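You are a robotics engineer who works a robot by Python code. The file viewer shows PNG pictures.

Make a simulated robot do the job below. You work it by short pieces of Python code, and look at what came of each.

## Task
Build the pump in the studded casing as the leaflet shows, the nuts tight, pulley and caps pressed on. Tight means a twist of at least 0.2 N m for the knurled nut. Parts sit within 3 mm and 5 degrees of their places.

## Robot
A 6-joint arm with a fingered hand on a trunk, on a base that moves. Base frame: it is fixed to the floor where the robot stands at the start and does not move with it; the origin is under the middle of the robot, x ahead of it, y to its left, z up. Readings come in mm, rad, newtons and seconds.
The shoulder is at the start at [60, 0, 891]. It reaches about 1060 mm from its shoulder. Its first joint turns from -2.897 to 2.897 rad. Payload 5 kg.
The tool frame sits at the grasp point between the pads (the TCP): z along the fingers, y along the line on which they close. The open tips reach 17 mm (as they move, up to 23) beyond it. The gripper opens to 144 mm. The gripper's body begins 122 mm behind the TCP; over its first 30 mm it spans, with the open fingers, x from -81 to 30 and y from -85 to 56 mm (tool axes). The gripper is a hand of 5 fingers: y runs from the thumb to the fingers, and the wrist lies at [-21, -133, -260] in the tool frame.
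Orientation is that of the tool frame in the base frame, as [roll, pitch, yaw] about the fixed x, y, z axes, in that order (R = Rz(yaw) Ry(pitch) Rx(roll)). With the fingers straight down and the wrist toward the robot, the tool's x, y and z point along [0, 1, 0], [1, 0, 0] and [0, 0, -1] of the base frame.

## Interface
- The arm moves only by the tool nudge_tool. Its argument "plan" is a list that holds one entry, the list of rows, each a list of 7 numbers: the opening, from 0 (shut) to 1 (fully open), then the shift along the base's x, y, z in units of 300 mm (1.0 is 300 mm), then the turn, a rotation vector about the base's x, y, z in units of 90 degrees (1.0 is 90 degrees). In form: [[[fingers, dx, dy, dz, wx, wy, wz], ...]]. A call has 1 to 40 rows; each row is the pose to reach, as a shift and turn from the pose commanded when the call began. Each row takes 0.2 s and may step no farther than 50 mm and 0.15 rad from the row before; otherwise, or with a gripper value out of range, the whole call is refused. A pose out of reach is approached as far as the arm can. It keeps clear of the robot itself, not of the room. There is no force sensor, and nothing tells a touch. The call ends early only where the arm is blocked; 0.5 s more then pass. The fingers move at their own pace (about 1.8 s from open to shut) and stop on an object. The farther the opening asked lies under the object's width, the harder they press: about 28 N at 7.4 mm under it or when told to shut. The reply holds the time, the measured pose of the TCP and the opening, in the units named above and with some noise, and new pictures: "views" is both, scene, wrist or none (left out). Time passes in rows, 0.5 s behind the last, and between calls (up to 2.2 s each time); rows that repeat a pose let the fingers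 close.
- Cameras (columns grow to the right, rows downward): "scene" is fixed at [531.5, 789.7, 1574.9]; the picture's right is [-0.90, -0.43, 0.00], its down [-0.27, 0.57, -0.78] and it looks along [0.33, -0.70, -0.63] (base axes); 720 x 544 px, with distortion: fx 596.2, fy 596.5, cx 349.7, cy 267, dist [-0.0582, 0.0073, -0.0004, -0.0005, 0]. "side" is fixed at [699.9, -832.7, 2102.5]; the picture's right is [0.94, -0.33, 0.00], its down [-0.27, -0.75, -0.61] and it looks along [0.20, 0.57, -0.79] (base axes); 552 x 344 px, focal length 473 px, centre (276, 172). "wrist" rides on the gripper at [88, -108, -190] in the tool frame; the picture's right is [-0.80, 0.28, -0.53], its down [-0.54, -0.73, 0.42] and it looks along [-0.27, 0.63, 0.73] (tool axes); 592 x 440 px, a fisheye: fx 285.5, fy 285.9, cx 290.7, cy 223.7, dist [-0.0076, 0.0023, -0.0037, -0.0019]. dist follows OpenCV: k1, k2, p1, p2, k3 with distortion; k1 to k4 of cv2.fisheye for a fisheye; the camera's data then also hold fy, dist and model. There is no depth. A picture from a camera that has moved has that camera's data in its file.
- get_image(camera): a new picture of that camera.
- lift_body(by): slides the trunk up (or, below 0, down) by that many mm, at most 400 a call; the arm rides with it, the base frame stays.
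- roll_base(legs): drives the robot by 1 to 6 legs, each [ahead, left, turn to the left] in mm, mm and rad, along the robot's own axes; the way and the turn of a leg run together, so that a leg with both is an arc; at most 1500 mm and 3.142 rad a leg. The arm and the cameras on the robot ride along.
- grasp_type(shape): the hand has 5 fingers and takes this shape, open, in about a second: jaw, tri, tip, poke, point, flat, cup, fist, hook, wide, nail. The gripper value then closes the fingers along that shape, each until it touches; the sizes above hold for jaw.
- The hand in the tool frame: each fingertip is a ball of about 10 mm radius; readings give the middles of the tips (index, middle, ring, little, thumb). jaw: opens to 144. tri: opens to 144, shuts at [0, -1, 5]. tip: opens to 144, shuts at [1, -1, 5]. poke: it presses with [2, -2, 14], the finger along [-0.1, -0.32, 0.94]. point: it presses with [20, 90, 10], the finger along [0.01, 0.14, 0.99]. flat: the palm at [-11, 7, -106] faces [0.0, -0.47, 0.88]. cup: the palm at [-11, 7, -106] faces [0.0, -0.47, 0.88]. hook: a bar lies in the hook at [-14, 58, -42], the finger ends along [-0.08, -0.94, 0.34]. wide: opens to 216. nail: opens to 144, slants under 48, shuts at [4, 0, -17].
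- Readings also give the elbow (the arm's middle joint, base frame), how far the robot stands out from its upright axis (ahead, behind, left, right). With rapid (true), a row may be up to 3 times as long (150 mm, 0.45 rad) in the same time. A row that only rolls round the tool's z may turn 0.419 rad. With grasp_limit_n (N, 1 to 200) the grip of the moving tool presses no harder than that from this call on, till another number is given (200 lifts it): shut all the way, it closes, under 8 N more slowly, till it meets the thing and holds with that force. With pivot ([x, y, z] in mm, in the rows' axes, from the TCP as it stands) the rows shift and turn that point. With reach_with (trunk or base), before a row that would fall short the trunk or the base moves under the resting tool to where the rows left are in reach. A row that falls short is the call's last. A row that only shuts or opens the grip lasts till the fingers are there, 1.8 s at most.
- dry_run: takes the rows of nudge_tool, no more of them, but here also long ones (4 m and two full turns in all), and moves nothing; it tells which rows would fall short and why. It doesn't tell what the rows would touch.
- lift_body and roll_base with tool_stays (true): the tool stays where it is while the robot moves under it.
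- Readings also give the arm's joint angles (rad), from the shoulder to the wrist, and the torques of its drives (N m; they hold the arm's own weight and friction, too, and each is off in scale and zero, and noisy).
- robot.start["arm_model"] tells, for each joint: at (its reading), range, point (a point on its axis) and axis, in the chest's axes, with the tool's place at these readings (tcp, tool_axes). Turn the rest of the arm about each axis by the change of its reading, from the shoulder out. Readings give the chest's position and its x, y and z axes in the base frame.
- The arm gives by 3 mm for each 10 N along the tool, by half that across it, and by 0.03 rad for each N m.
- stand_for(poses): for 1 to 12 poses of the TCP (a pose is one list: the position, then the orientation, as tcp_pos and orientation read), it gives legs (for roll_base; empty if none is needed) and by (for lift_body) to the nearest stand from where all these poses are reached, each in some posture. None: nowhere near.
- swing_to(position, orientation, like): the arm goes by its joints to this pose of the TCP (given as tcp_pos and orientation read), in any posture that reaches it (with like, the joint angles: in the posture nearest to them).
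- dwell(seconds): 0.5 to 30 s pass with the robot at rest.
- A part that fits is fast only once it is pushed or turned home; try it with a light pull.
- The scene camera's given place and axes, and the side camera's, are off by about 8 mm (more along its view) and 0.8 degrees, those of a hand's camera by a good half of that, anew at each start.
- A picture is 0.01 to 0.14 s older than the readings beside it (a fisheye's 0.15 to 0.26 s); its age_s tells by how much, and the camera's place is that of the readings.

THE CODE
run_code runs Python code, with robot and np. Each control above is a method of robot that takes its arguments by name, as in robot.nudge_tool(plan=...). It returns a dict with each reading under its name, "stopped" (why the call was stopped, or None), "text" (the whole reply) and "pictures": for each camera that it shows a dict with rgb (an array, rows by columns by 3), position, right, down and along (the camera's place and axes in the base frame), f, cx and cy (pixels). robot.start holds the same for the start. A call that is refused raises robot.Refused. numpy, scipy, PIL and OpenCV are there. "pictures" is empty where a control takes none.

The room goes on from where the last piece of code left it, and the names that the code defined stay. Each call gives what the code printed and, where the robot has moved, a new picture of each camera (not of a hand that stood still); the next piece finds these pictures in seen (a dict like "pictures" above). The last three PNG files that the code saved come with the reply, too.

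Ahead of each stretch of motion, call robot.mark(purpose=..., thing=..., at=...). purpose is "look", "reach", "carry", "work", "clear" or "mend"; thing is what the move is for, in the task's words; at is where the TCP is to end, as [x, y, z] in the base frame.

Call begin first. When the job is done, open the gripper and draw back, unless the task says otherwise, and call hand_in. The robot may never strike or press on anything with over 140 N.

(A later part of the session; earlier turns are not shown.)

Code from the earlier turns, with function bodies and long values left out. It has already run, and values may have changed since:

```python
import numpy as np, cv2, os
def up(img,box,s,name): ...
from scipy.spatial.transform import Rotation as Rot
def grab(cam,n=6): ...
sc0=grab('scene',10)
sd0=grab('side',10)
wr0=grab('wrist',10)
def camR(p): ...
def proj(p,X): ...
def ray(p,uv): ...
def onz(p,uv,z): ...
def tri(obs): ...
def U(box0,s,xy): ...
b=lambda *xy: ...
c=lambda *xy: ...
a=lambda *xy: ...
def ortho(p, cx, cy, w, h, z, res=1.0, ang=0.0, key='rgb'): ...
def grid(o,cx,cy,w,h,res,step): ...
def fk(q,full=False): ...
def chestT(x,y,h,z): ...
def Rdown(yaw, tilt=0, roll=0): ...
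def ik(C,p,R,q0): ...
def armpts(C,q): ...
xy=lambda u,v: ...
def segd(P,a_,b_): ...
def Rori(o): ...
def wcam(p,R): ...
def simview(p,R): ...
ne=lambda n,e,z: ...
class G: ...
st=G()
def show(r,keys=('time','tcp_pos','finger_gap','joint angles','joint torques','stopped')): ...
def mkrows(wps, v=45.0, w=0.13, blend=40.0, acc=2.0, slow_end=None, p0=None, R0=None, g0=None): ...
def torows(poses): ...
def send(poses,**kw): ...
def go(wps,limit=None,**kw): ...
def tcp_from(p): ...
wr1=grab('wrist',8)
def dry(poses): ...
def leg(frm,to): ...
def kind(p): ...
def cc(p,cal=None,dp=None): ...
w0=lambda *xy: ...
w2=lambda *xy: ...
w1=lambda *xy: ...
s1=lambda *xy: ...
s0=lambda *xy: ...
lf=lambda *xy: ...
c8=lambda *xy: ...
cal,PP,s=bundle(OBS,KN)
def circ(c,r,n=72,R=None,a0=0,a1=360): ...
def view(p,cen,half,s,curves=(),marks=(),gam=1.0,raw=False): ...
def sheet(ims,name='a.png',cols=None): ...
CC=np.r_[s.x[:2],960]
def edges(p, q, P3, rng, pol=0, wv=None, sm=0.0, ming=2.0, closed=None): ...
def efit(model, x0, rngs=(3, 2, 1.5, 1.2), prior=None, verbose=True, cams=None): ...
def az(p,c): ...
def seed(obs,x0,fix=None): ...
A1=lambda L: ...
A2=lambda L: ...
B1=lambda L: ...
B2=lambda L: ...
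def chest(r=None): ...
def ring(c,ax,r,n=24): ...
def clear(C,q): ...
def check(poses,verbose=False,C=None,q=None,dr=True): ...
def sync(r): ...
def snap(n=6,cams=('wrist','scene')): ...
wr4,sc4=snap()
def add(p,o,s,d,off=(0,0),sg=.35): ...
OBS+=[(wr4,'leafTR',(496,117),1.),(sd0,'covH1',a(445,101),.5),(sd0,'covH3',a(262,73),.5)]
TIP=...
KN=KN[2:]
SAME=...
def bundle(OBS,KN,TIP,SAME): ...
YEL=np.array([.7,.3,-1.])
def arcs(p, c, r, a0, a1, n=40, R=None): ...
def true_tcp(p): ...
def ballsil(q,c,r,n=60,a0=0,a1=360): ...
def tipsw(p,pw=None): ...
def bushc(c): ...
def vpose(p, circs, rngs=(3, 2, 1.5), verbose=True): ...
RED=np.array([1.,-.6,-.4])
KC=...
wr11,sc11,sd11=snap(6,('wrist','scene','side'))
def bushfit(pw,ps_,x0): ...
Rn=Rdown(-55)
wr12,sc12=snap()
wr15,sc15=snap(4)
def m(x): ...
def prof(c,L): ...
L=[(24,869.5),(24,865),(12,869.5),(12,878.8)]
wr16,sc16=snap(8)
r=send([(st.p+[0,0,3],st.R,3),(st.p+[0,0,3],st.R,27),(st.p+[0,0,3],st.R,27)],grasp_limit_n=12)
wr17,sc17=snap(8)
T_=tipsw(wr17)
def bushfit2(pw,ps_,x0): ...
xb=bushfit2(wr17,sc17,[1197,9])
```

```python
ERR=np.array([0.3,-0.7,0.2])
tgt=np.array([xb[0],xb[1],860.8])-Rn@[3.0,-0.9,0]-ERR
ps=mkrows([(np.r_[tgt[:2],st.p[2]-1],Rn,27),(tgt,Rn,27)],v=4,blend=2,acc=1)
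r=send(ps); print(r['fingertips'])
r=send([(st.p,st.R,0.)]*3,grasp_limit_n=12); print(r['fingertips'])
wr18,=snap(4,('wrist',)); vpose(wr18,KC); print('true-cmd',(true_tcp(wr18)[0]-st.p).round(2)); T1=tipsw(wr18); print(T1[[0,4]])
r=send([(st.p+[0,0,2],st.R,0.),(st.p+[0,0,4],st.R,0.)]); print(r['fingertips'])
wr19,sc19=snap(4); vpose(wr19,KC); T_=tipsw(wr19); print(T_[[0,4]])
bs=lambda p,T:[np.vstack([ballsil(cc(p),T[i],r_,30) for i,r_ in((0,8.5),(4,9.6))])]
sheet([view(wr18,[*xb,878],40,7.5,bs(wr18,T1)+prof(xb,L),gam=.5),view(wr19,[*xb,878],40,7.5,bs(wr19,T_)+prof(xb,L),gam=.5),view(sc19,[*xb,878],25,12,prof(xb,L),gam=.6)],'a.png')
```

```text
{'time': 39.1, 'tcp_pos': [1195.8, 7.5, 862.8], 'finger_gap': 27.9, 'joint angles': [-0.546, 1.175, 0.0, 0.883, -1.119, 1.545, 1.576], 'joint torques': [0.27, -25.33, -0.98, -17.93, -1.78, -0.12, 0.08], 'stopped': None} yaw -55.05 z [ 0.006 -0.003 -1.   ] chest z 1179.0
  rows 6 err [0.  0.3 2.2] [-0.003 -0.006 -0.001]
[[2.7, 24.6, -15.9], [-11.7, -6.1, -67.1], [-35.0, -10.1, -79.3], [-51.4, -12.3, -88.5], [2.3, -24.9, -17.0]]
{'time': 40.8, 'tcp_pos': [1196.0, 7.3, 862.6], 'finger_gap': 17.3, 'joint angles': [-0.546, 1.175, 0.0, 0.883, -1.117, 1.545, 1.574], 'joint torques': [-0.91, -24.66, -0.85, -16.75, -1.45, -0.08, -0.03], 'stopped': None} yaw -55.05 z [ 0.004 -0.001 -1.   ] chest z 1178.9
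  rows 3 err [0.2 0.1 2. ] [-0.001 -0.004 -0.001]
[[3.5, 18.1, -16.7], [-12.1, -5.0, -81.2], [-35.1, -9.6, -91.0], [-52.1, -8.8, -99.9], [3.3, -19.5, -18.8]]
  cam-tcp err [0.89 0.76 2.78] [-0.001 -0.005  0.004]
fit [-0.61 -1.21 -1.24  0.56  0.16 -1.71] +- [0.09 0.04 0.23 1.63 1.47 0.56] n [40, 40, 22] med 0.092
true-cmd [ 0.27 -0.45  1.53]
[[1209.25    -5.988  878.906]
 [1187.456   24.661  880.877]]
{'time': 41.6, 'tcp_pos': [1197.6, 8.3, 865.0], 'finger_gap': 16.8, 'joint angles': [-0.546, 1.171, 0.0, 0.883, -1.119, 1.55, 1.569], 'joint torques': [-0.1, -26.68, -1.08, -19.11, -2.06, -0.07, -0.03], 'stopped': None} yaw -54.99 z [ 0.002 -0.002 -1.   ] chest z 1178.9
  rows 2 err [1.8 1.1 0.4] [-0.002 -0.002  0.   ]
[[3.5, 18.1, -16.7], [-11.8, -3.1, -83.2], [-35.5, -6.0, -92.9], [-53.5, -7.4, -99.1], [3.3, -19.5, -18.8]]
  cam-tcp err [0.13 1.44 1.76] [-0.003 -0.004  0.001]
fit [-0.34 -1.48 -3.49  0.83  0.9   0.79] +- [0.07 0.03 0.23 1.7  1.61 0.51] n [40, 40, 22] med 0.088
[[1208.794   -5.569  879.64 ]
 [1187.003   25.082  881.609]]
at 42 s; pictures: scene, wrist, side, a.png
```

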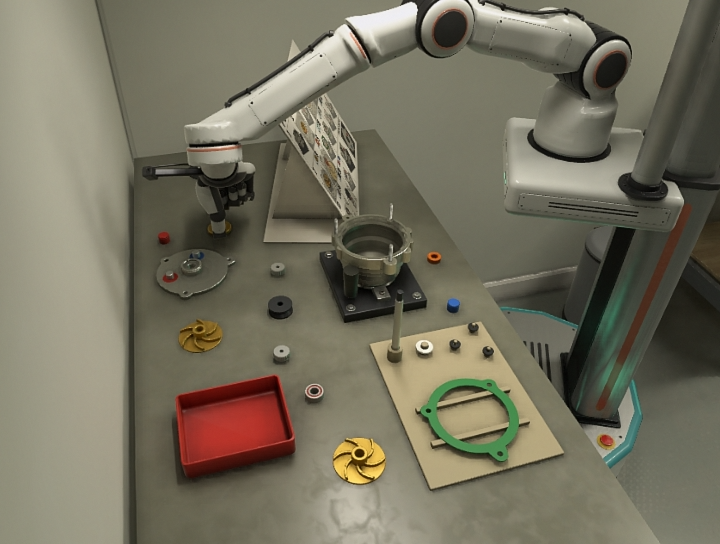

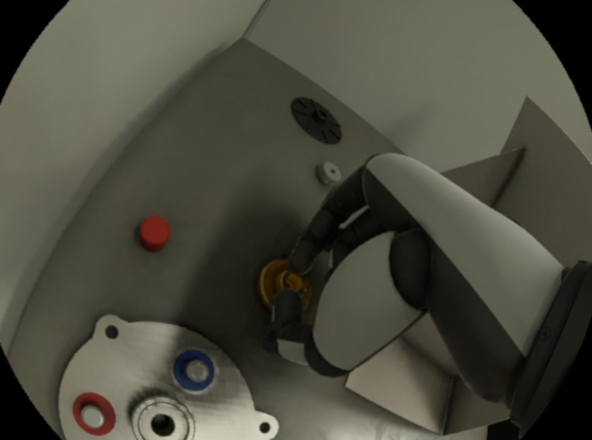

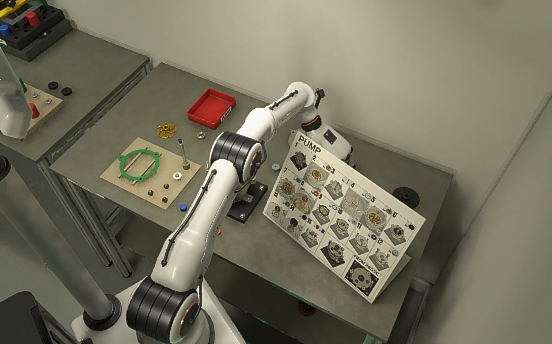

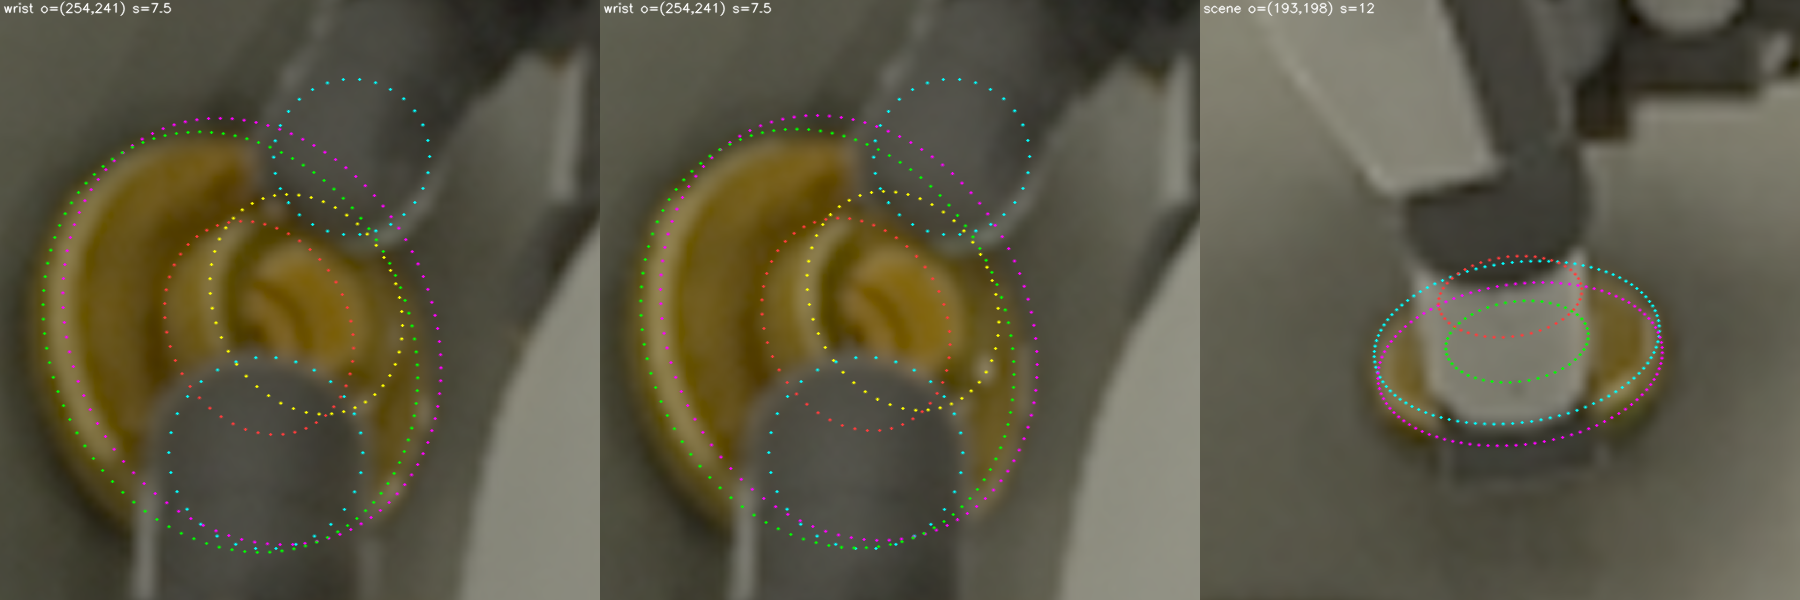

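```python
robot.mark(purpose='carry',thing='bronze bush',at=[850,23,945])
r=send([(st.p+[0,0,z],st.R,0.) for z in(2,5,8)]); print(r['fingertips'])
wr20,sc20=snap(4); vpose(wr20,KC); T_=tipsw(wr20); print(T_[[0,4]])
sheet([view(wr19,(294,281),40,7.5,gam=.5),view(wr20,(294,281),40,7.5,gam=.5),view(sc20,[*xb,878],25,12,prof(xb,L),gam=.6)],'a.png')
```

```text
{'time': 42.6, 'tcp_pos': [1195.7, 6.5, 873.6], 'finger_gap': 17.1, 'joint angles': [-0.546, 1.154, 0.0, 0.895, -1.119, 1.553, 1.564], 'joint torques': [0.37, -26.44, -1.45, -18.98, -1.96, -0.08, 0.04], 'stopped': None} yaw -54.99 z [ 0.002 -0.002 -1.   ] chest z 1178.9
  rows 3 err [-0.1 -0.7  1. ] [-0.002 -0.002  0.   ]
[[3.5, 18.1, -16.7], [-11.8, -3.1, -83.2], [-35.5, -6.0, -92.9], [-53.5, -7.4, -99.1], [3.3, -19.5, -18.8]]
  cam-tcp err [0.69 0.19 1.11] [-0.002 -0.005  0.003]
fit [-1.01 -0.63 -1.36  0.76  0.13  0.02] +- [0.08 0.04 0.25 1.84 1.53 0.57] n [40, 40, 22] med 0.096
[[1208.671   -5.958  889.126]
 [1186.854   24.676  891.081]]
at 43 s; pictures: scene, wrist, side, a.png
```

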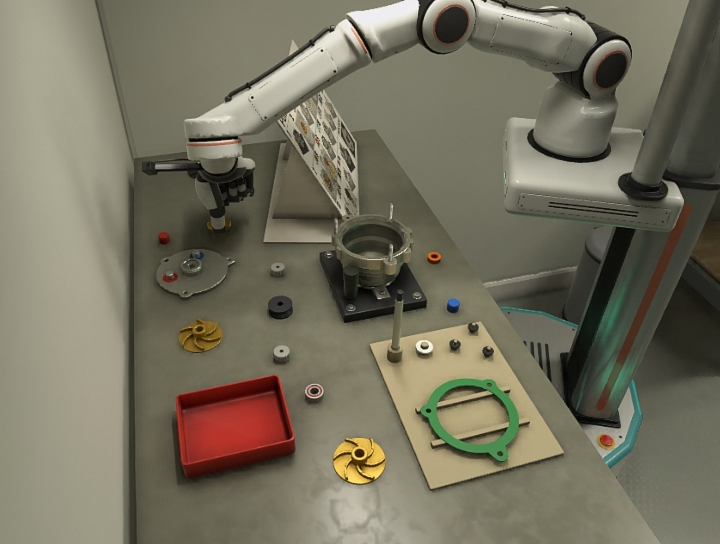

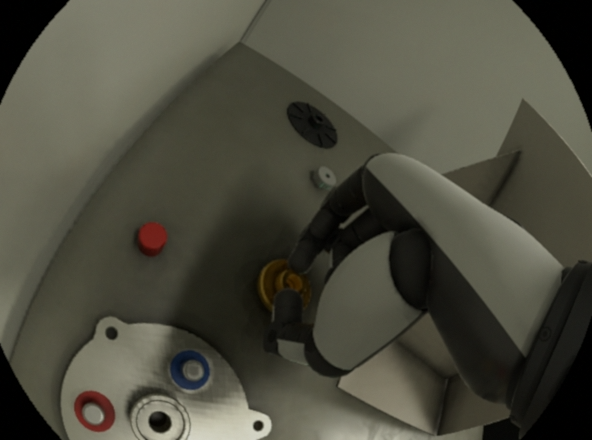

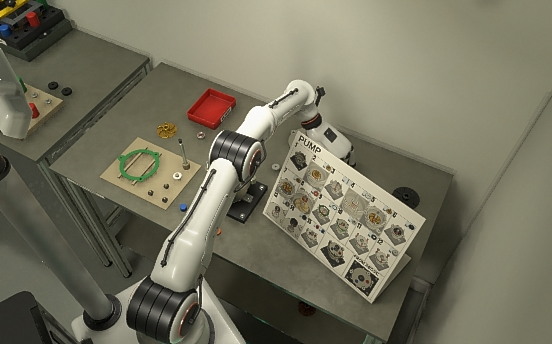

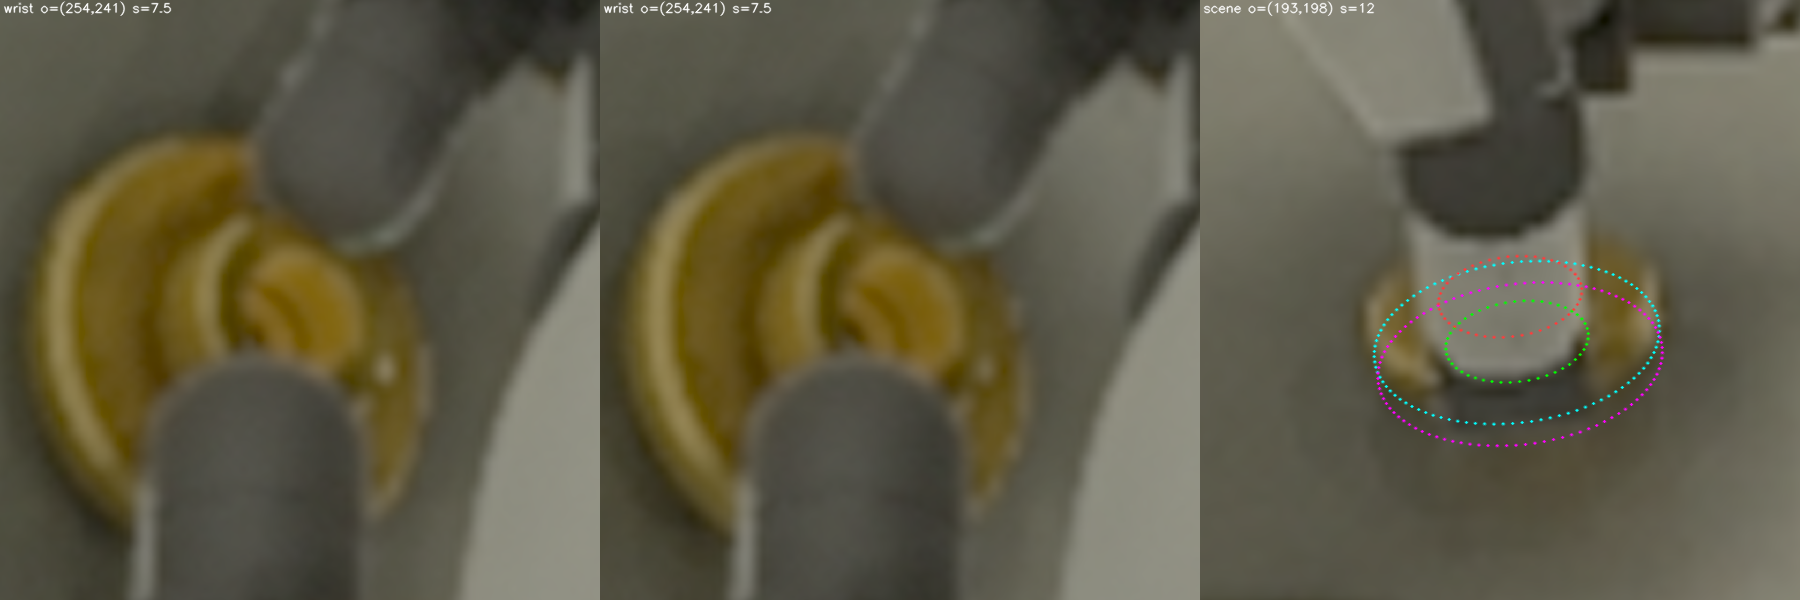

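```python
ps=mkrows([(st.p+[0,0,70],None,None),((1170,70,1040),Rdown(-40),None),((1020,130,1050),Rdown(0),None),((849,21,1025),Rdown(22),None)],blend=[30,80,80],v=32,acc=3)
check(ps,dr=True); r=send(ps); print(r['fingertips'])
wr21,sc21,sd21=snap(8,('wrist','scene','side'))
sheet([view(wr21,(240,300),(110,100),5,gam=.7),view(sc21,st.p+[0,0,55],(55,62),8,gam=.6)],'a.png')
```

```text
n 20 min clear [38 38 36] max dq 0.12 min|q6| 0.69 q end [-0.97  0.06  0.    2.24 -1.12  0.69  1.41]
every row is in reach
{'time': 47.5, 'tcp_pos': [851.5, 20.5, 1025.4], 'finger_gap': 15.8, 'joint angles': [-0.963, 0.063, 0.0, 2.239, -1.114, 0.688, 1.403], 'joint torques': [0.28, -14.12, -1.0, -18.43, -1.19, -0.36, -0.02], 'stopped': None} yaw 21.73 z [-0.003 -0.002 -1.   ] chest z 1180.1
  rows 20 err [ 2.5 -0.5  0.4] [-0.002  0.003 -0.005]
[[5.2, 16.5, -16.4], [-11.8, -3.1, -83.2], [-35.5, -6.0, -92.9], [-53.5, -7.4, -99.1], [3.3, -19.5, -18.8]]
  cam-tcp err [ 0.79 -0.66  0.6 ] [-0.     0.003 -0.001]
at 48 s; pictures: scene, wrist, side
```

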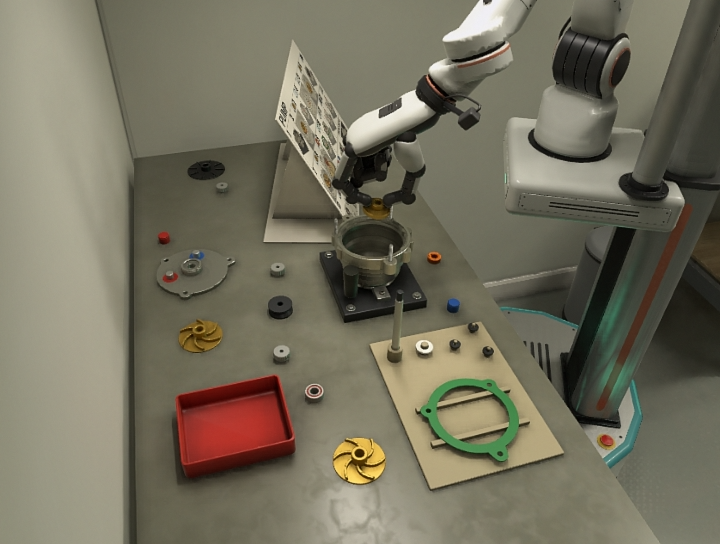

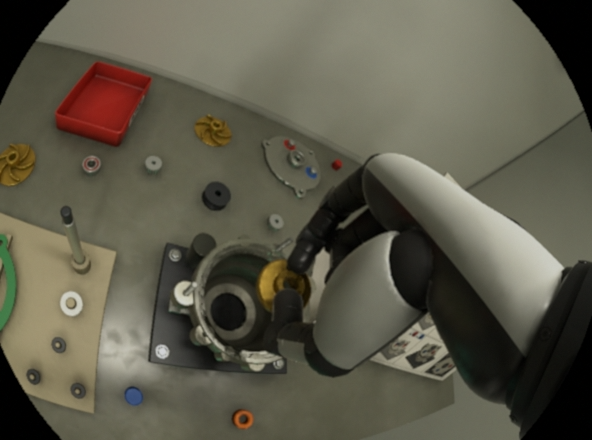

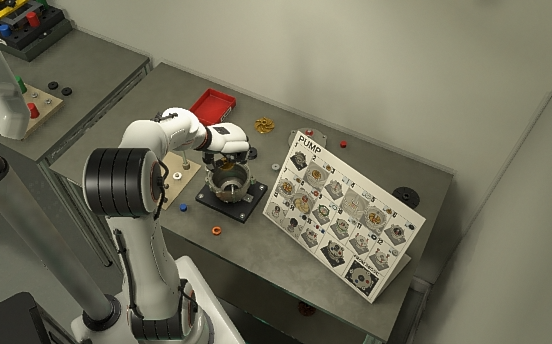

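```python
sheet([view(wr21,(245,300),(90,80),7,gam=.65)],'d.png')
sheet([view(sc21,(380,190),(55,55),11,gam=.55)],'e.png')
sheet([view(wr21,(130,230),(130,110),5,gam=.8),view(wr21,(140,400),(130,40),5,gam=.8)],'f.png',1)
```

```text
at 48 s; pictures: d.png, e.png
```

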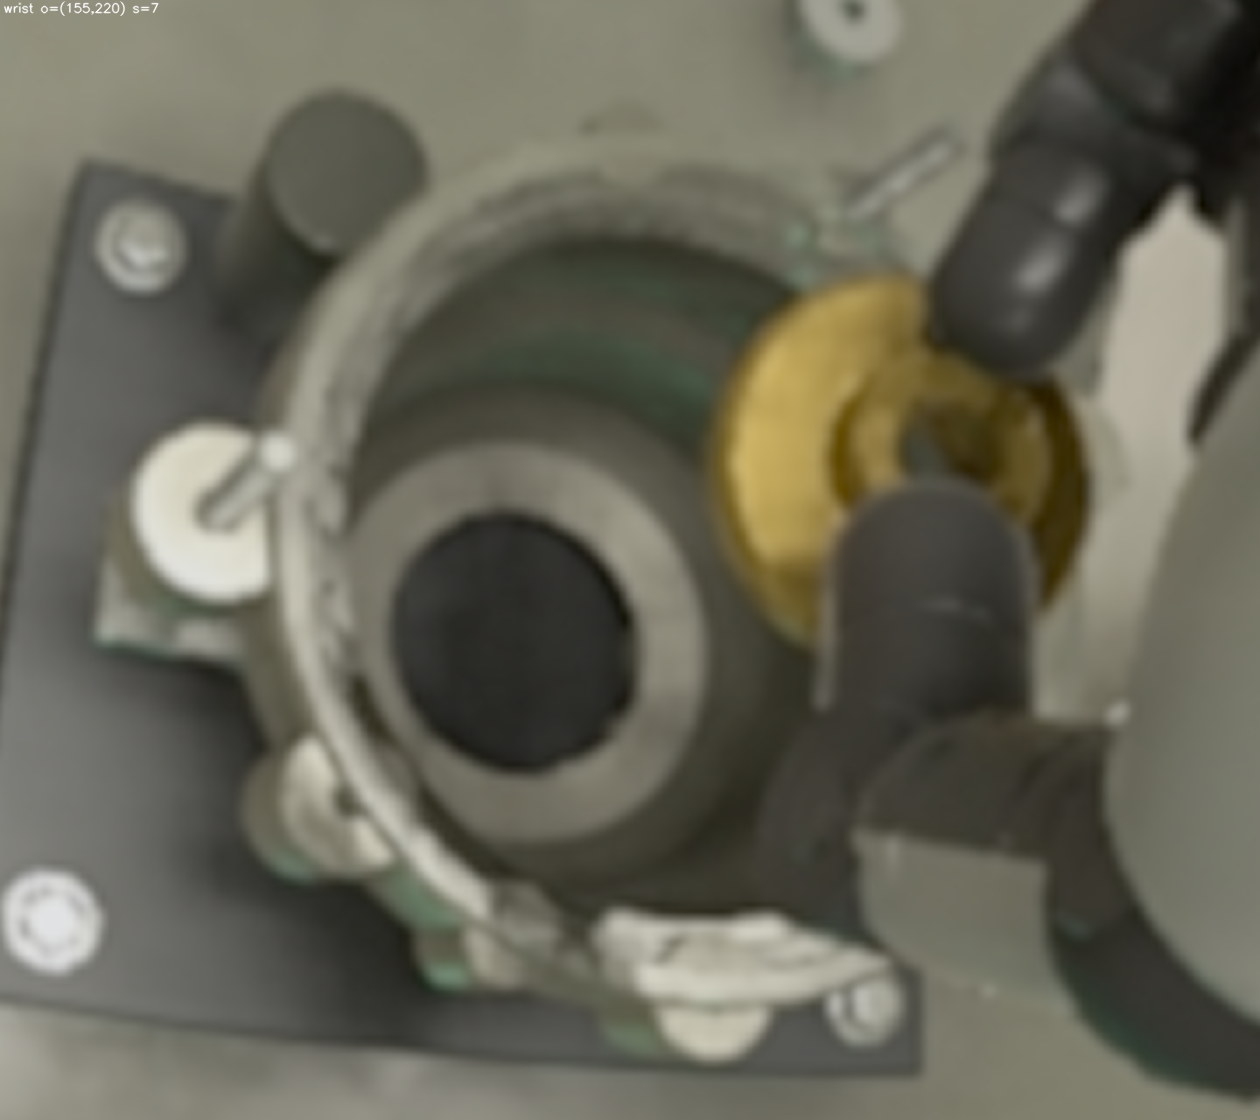

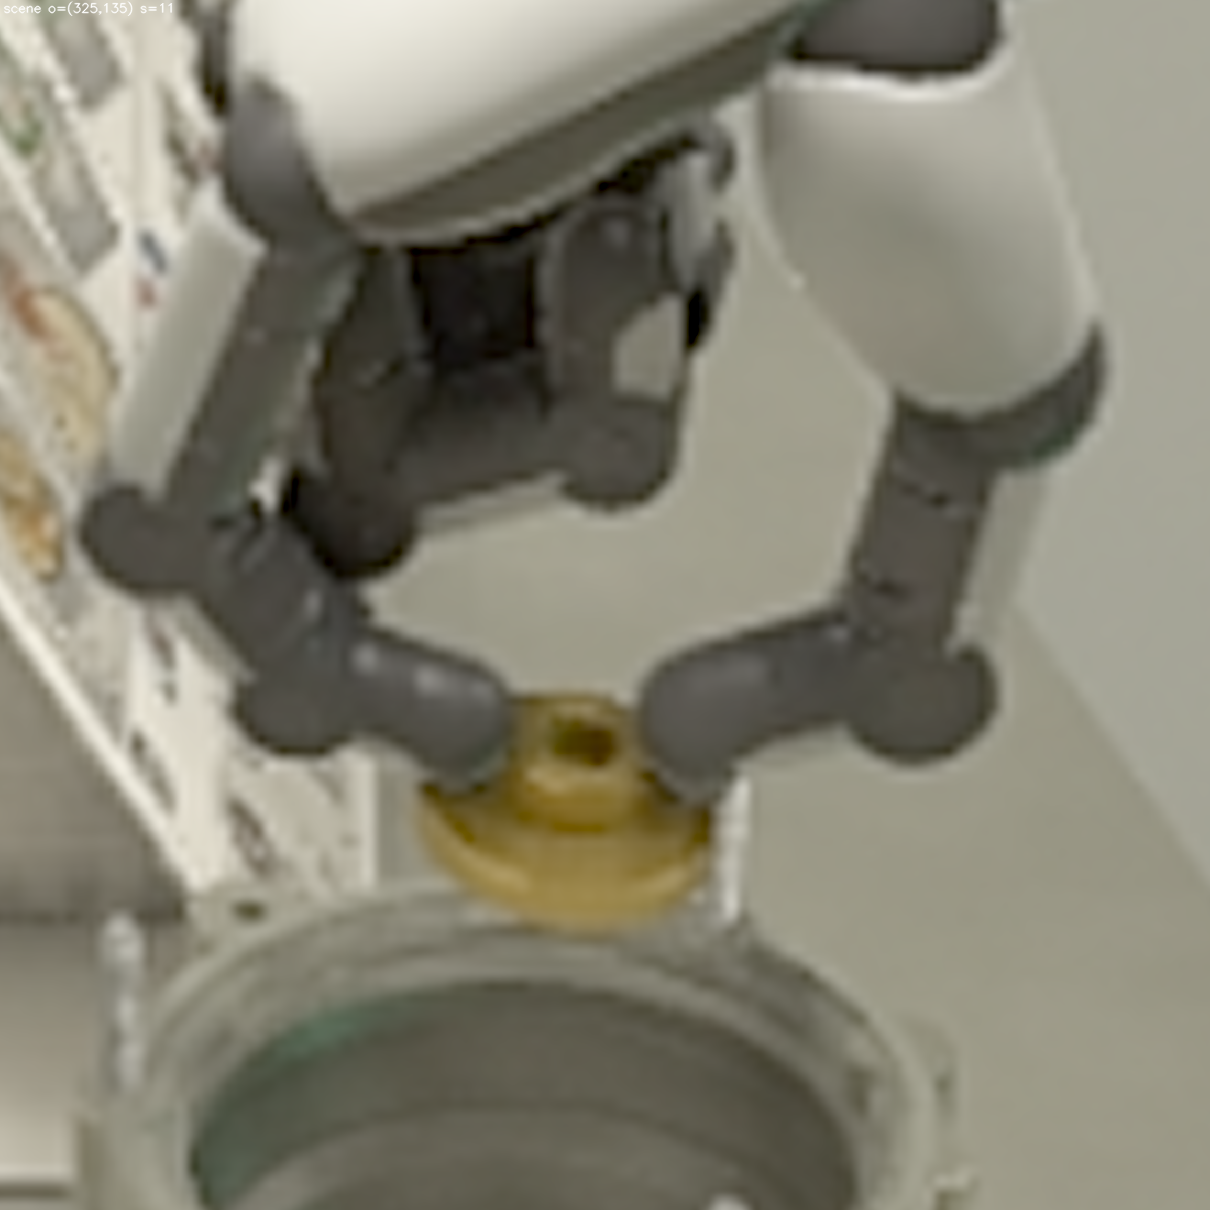

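View /workdir/runs/start0/f.png

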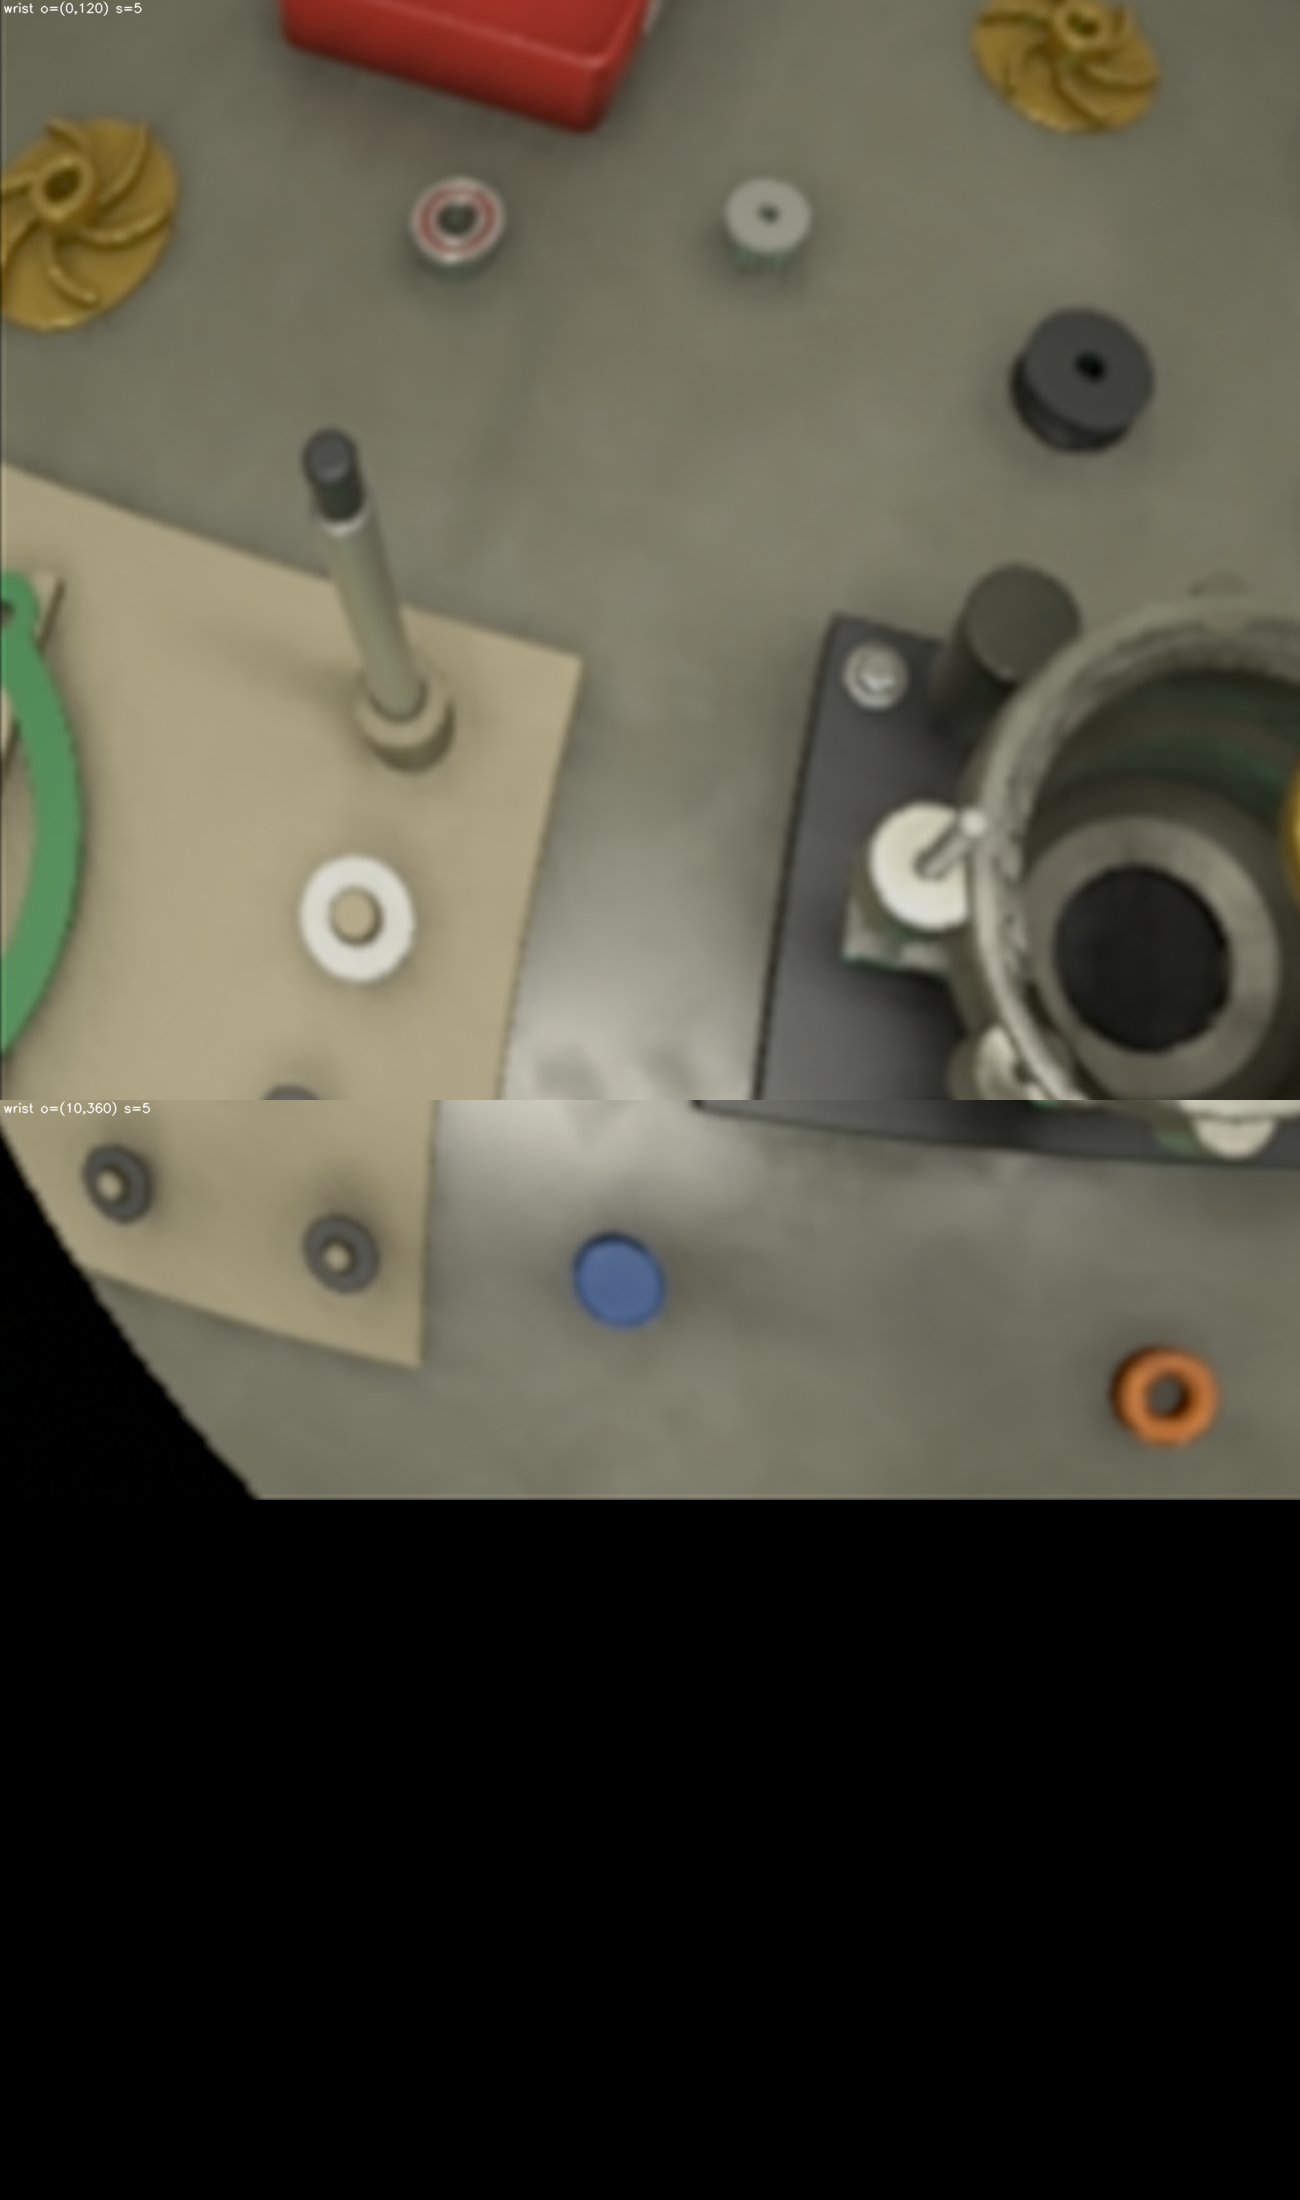

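```python
add(wr21,(0,120),5,dict(imp1=(61,185),bear=(458,220),nutA=(768,214),imp2=(1081,22),pulley=(1089,368),shafttop=(329,458),boardc1=(582,657,.5),wwash=(354,914),bolt3=(876,676),post=(1020,624),washer=(358,918)))
add(wr21,(10,360),5,dict(blue=(620,1283),orange=(1168,1396),boardc2=(420,1367,.5),bw2=(342,1254),bw3=(118,1184)),(0,1100))
add(wr21,(155,220),7,dict(nutB=(853,10),bolt2=(52,920),stud2=(278,452),stud3=(950,146,.5),bolt4=(865,1004,.5)))
add(sc0,(318,195),8,dict(post=(1148,605),bolt1=(968,478),bolt2=(1670,803)),(880,0))
add(sd0,(189,141),11,dict(bolt4=(586,824),bolt1=(800,514),bolt2=(131,605)))
add(wr0,(207,105),9,dict(post=(203,228,.5),bolt3=(15,385,.5),bolt2=(115,838),bolt4=(695,826)))
add(wr1,(198,109),9,dict(post=(1100,235,.5),bolt2=(1030,820),bolt4=(1579,831)),(900,0))
OBS+=[(sc0,'bolt3',b(631,502),.5),(sc0,'washer',b(853,621),.4),(wr0,'washer',w0(556,607),.4),(sc0,'bw2',b(1000,563),.5),(sc0,'bw3',b(1044,635),.5),(wr0,'bw2',w0(633,800),.5),(wr0,'bw3',w0(505,813),.5),(sc0,'bw1',b(945,613),.5),(wr0,'bw1',w0(553,707),.5),(wr21,'bw1',(58.7,345),.7)]
SAME+=[('bolt1','bolt3'),('bolt1','bolt4'),('bw1','bw2'),('bw1','bw3')]
old={k:v.copy() for k,v in PP.items()}
bundle(OBS,KN,TIP,SAME)
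print({k:v.round(1).tolist() for k,v in PP.items()})
print('true-cmd',(true_tcp(wr21)[0]-st.p).round(2))
def m(x):
    c=[x[0],x[1],x[2]]; c2=[x[0],x[1],x[4]]; c3=[x[0],x[1],x[6]]
    return [dict(p=wr21,P=arcs(wr21,c,x[3],0,360,60)),dict(p=sd0,P=arcs(sd0,c,x[3],105,170,12)),dict(p=sd0,P=arcs(sd0,c,x[3],200,255,12)),dict(p=wr21,P=arcs(wr21,c2,x[5],60,300,40)),dict(p=sd0,P=arcs(sd0,c2,x[5],110,250,24)),
     dict(p=wr21,P=arcs(wr21,c3,x[7],195,285,24)),dict(p=sc0,P=arcs(sc0,c3,x[7],95,265,40)),dict(p=sd0,P=arcs(sd0,c3,x[7],95,265,40)),dict(p=wr0,P=arcs(wr0,c3,x[7],100,260,30),w=.5),dict(p=wr1,P=arcs(wr1,c3,x[7],100,260,30),w=.5)]
xc=efit(m,[851,23.5,889,23,892,34,957,52.5])
cv=[circ([xc[0],xc[1],xc[2]],xc[3]),circ([xc[0],xc[1],xc[4]],xc[5]),circ([xc[0],xc[1],xc[6]],xc[7])]
sheet([view(wr21,(235,300),65,7,cv,gam=.65),view(sd0,CC-[0,0,30],30,15,cv,gam=.8)],'a.png')
```

```text
rms 0.51 [('scene', 'leafTR', [-0.9, -1.8]), ('side', 'stud3', [-0.7, 1.8]), ('wrist', 'shafttop', [0.2, 2.7]), ('wrist', 'bush', [1.9, -0.1]), ('wrist', 'stud3', [1.0, -1.8])]
tips [-0.9  0.8  1.2  0.7 -1.1 -1.1  0.1 -0.4]
{'scene': array([-2.03,  2.18,  0.32,  1.43, -4.07, 12.67]), 'side': array([ 0.73, -0.54, -5.11,  4.27,  0.86, -2.02]), 'wrist': array([ 1.44, -3.42, -3.88, -2.34, -5.23,  2.84])} sd wrist [0.51 0.53 0.91 1.43 1.35 1.47] sd pts [0.71 0.77 1.04]
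   dp [-0.  -0.   0.1 -0.2 -0.7  2.5]
   dp [ 0.5 -0.1  0.3  0.4 -0.1 -1.3]
   dp [-0.1 -0.1  0.  -0.5  0.1  0.7]
   dp [-0.1 -0.2 -0.1 -0.2  0.1 -1.1]
   dp [-0.3 -0.1 -0.3  0.3  0.7 -0.2]
   dp [ 0.   0.5  0.2 -0.1  0.3  0. ]
{'bear': [821.2, 297.3, 872.3], 'blue': [695.2, 22.3, 875.9], 'boardc1': [789.5, 168.5, 866.0], 'boardc2': [640.9, 36.3, 866.0], 'boardc3': [610.7, 369.1, 866.0], 'bolt1': [947.3, 5.6, 881.2], 'bolt2': [757.3, 39.4, 881.1], 'bush': [1199.1, 1.0, 878.3], 'diff': [1367.0, -174.6, 876.3], 'imp1': [713.7, 368.3, 879.7], 'imp2': [1047.4, 274.5, 879.7], 'leafBL': [921.4, -79.8, 868.9], 'leafTL': [1056.1, -11.3, 1126.8], 'leafTR': [1242.2, -387.8, 1126.7], 'nutA': [904.1, 252.8, 875.9], 'nutB': [1018.9, 73.9, 876.0], 'orange': [770.9, -91.9, 871.9], 'pulley': [961.2, 160.9, 878.1], 'red': [1272.8, 91.1, 875.8], 'shafttop': [741.7, 178.2, 1005.5], 'stud1': [846.2, -39.3, 999.0], 'stud2': [799.8, 71.3, 999.0], 'stud3': [910.4, 45.9, 999.0], 'wwash': [704.2, 144.9, 881.9], 'covB': [1179.1, 108.8, 869.4], 'covBp': [1178.8, 108.6, 878.8], 'covC': [1160.7, 146.8, 882.7], 'covH1': [1223.2, 145.2, 869.4], 'covH2': [1117.1, 89.6, 869.4], 'covH3': [1132.5, 203.4, 869.4], 'covR': [1183.3, 182.1, 869.4], 'covRp': [1183.2, 182.1, 878.8], 'nutC': [1280.1, -117.9, 876.0], 'bolt3': [847.4, 119.2, 881.2], 'bolt4': [858.0, -74.4, 881.2], 'bw1': [662.0, 116.8, 875.5], 'bw2': [646.7, 65.9, 875.5], 'bw3': [609.3, 107.9, 875.5], 'post': [856.1, 100.2, 945.8], 'washer': [704.3, 144.8, 876.5]}
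true-cmd [ 0.83 -0.19  0.76]
fit [852.59  22.94 889.16  23.94 892.18  35.62 955.79  52.99] +- [0.08 0.   0.23 0.08 0.3  0.09 0.18 0.13] n [60, 12, 12, 40, 24, 21, 40, 40, 30, 30] med 0.084
at 48 s; pictures: a.png
```

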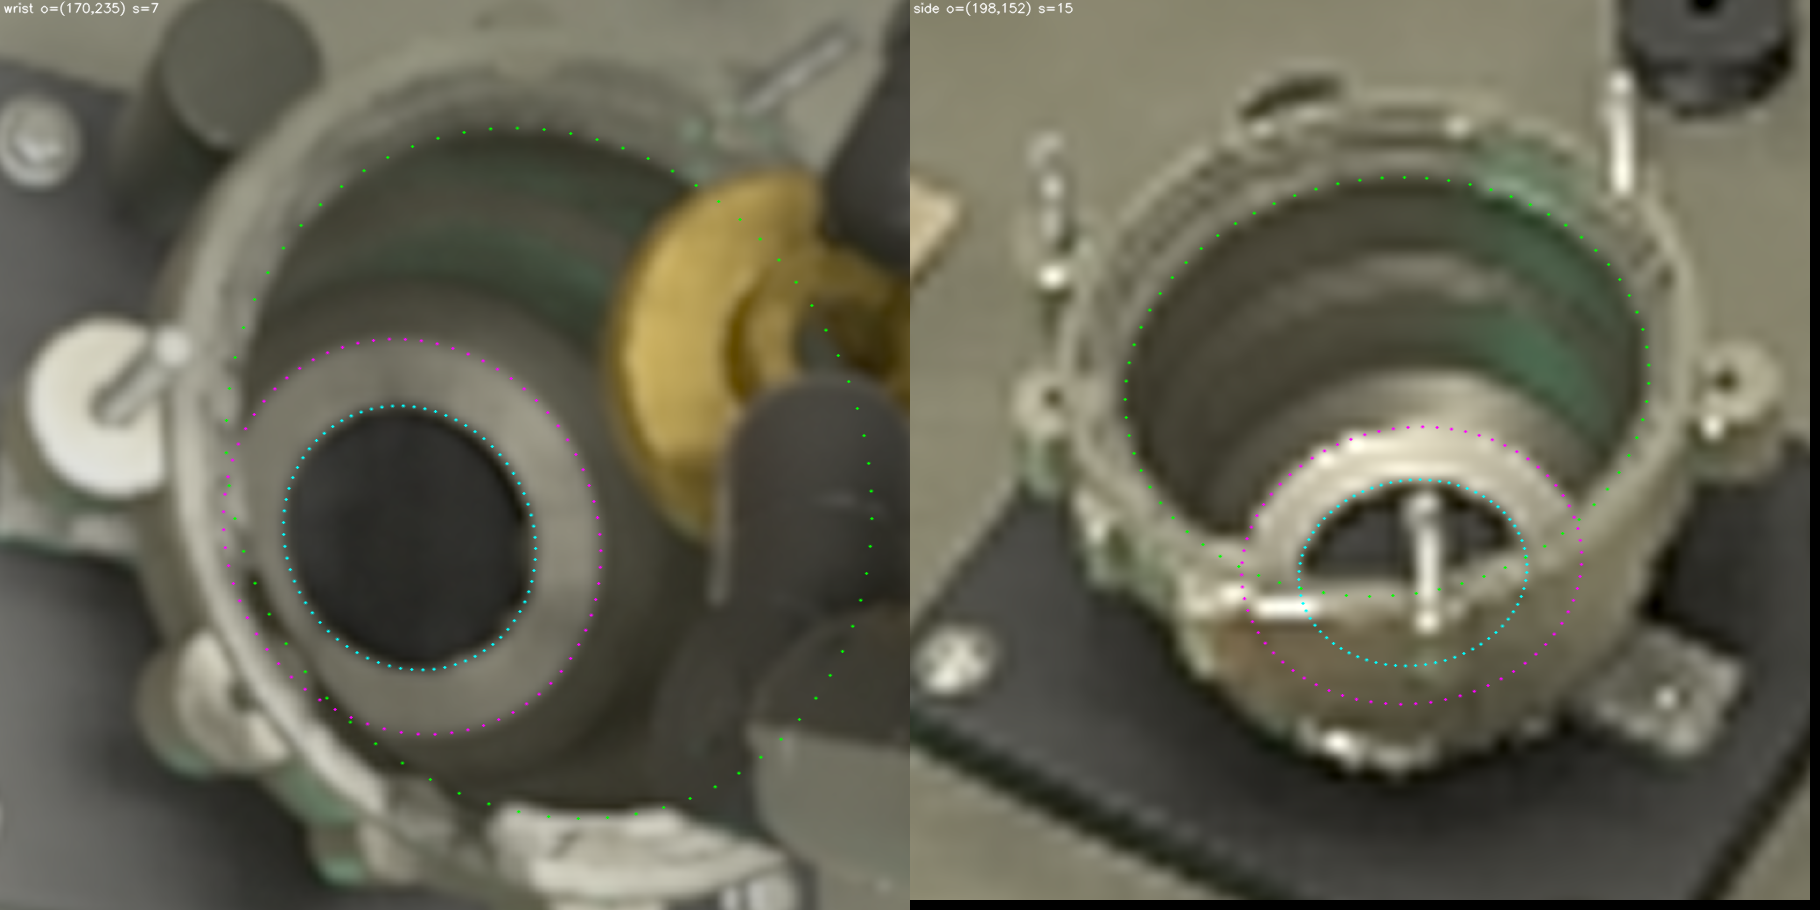

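```python
def circ(c,r,n=72,R=None,a0=0,a1=360):
    t=np.radians(np.linspace(a0,a1,n,endpoint=abs(abs(a1-a0)-360)>1e-3)); P=np.stack([r*np.cos(t),r*np.sin(t),0*t],1)
    return np.array(c,float)+(P if R is None else P@R.T)
xc=efit(m,xc)
def tiltR(a_,b_): return Rot.from_rotvec([a_/100,b_/100,0]).as_matrix()
def m(x):
    R=tiltR(x[3],x[4]); c=x[:3]; h=lambda d:c+R[:,2]*d
    return [dict(p=wr21,P=arcs(wr21,h(-1.9),23.73,-88,15,R=R),wv=YEL),dict(p=wr21,P=arcs(wr21,h(0),23.73,135,185,12,R=R),wv=YEL,w=.5),
            dict(p=sc21,P=arcs(sc21,h(-1.9),23.73,40,80,10,R=R),wv=YEL),dict(p=sc21,P=arcs(sc21,h(-1.9),23.73,-80,-45,10,R=R),wv=YEL),dict(p=sc21,P=arcs(sc21,h(11),12,150,210,10,R=R),wv=YEL),
            dict(p=sc21,P=arcs(sc21,h(10.5),6.5,0,360,24,R=R),pol=0)]
t,R=true_tcp(wr21); c0=t+R@[3.5,-1.5,-6]
xh=efit(m,[*c0,0,0],prior=[5,5,5,8,8]); Rb=tiltR(xh[3],xh[4]); print('in tool',R.T@(xh[:3]-t),'axis in tool',R.T@Rb[:,2])
def bp(c,Rb,L): return [circ(c+Rb[:,2]*z,r,int(r*4),Rb) for r,z in L]
LB=[(23.8,1),(23.8,-3),(12,1.5),(12,10.5),(6.5,10.5),(21,-7)]
sheet([view(wr21,xh[:3],36,12,bp(xh[:3],Rb,LB),gam=.6),view(sc21,xh[:3],18,24,bp(xh[:3],Rb,LB),gam=.7),view(sd21,xh[:3],14,30,bp(xh[:3],Rb,LB),gam=.7),view(sc21,xh[:3],18,24,gam=.9)],'a.png',2)
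```

```text
fit [852.58  22.94 889.17  23.95 892.23  35.6  955.79  52.98] +- [0.08 0.05 0.24 0.05 0.31 0.09 0.19 0.14] n [60, 12, 12, 40, 24, 20, 40, 40, 30, 30] med 0.087
fit [ 843.95   22.97 1033.56    3.78    4.19] +- [0.44 0.1  0.47 2.64 3.03] n [35, 3, 3, 10, 0, 21] med 0.122
in tool [ 4.203 -4.669 -7.779] axis in tool [-0.05   0.022 -0.999]
at 48 s; pictures: a.png
```

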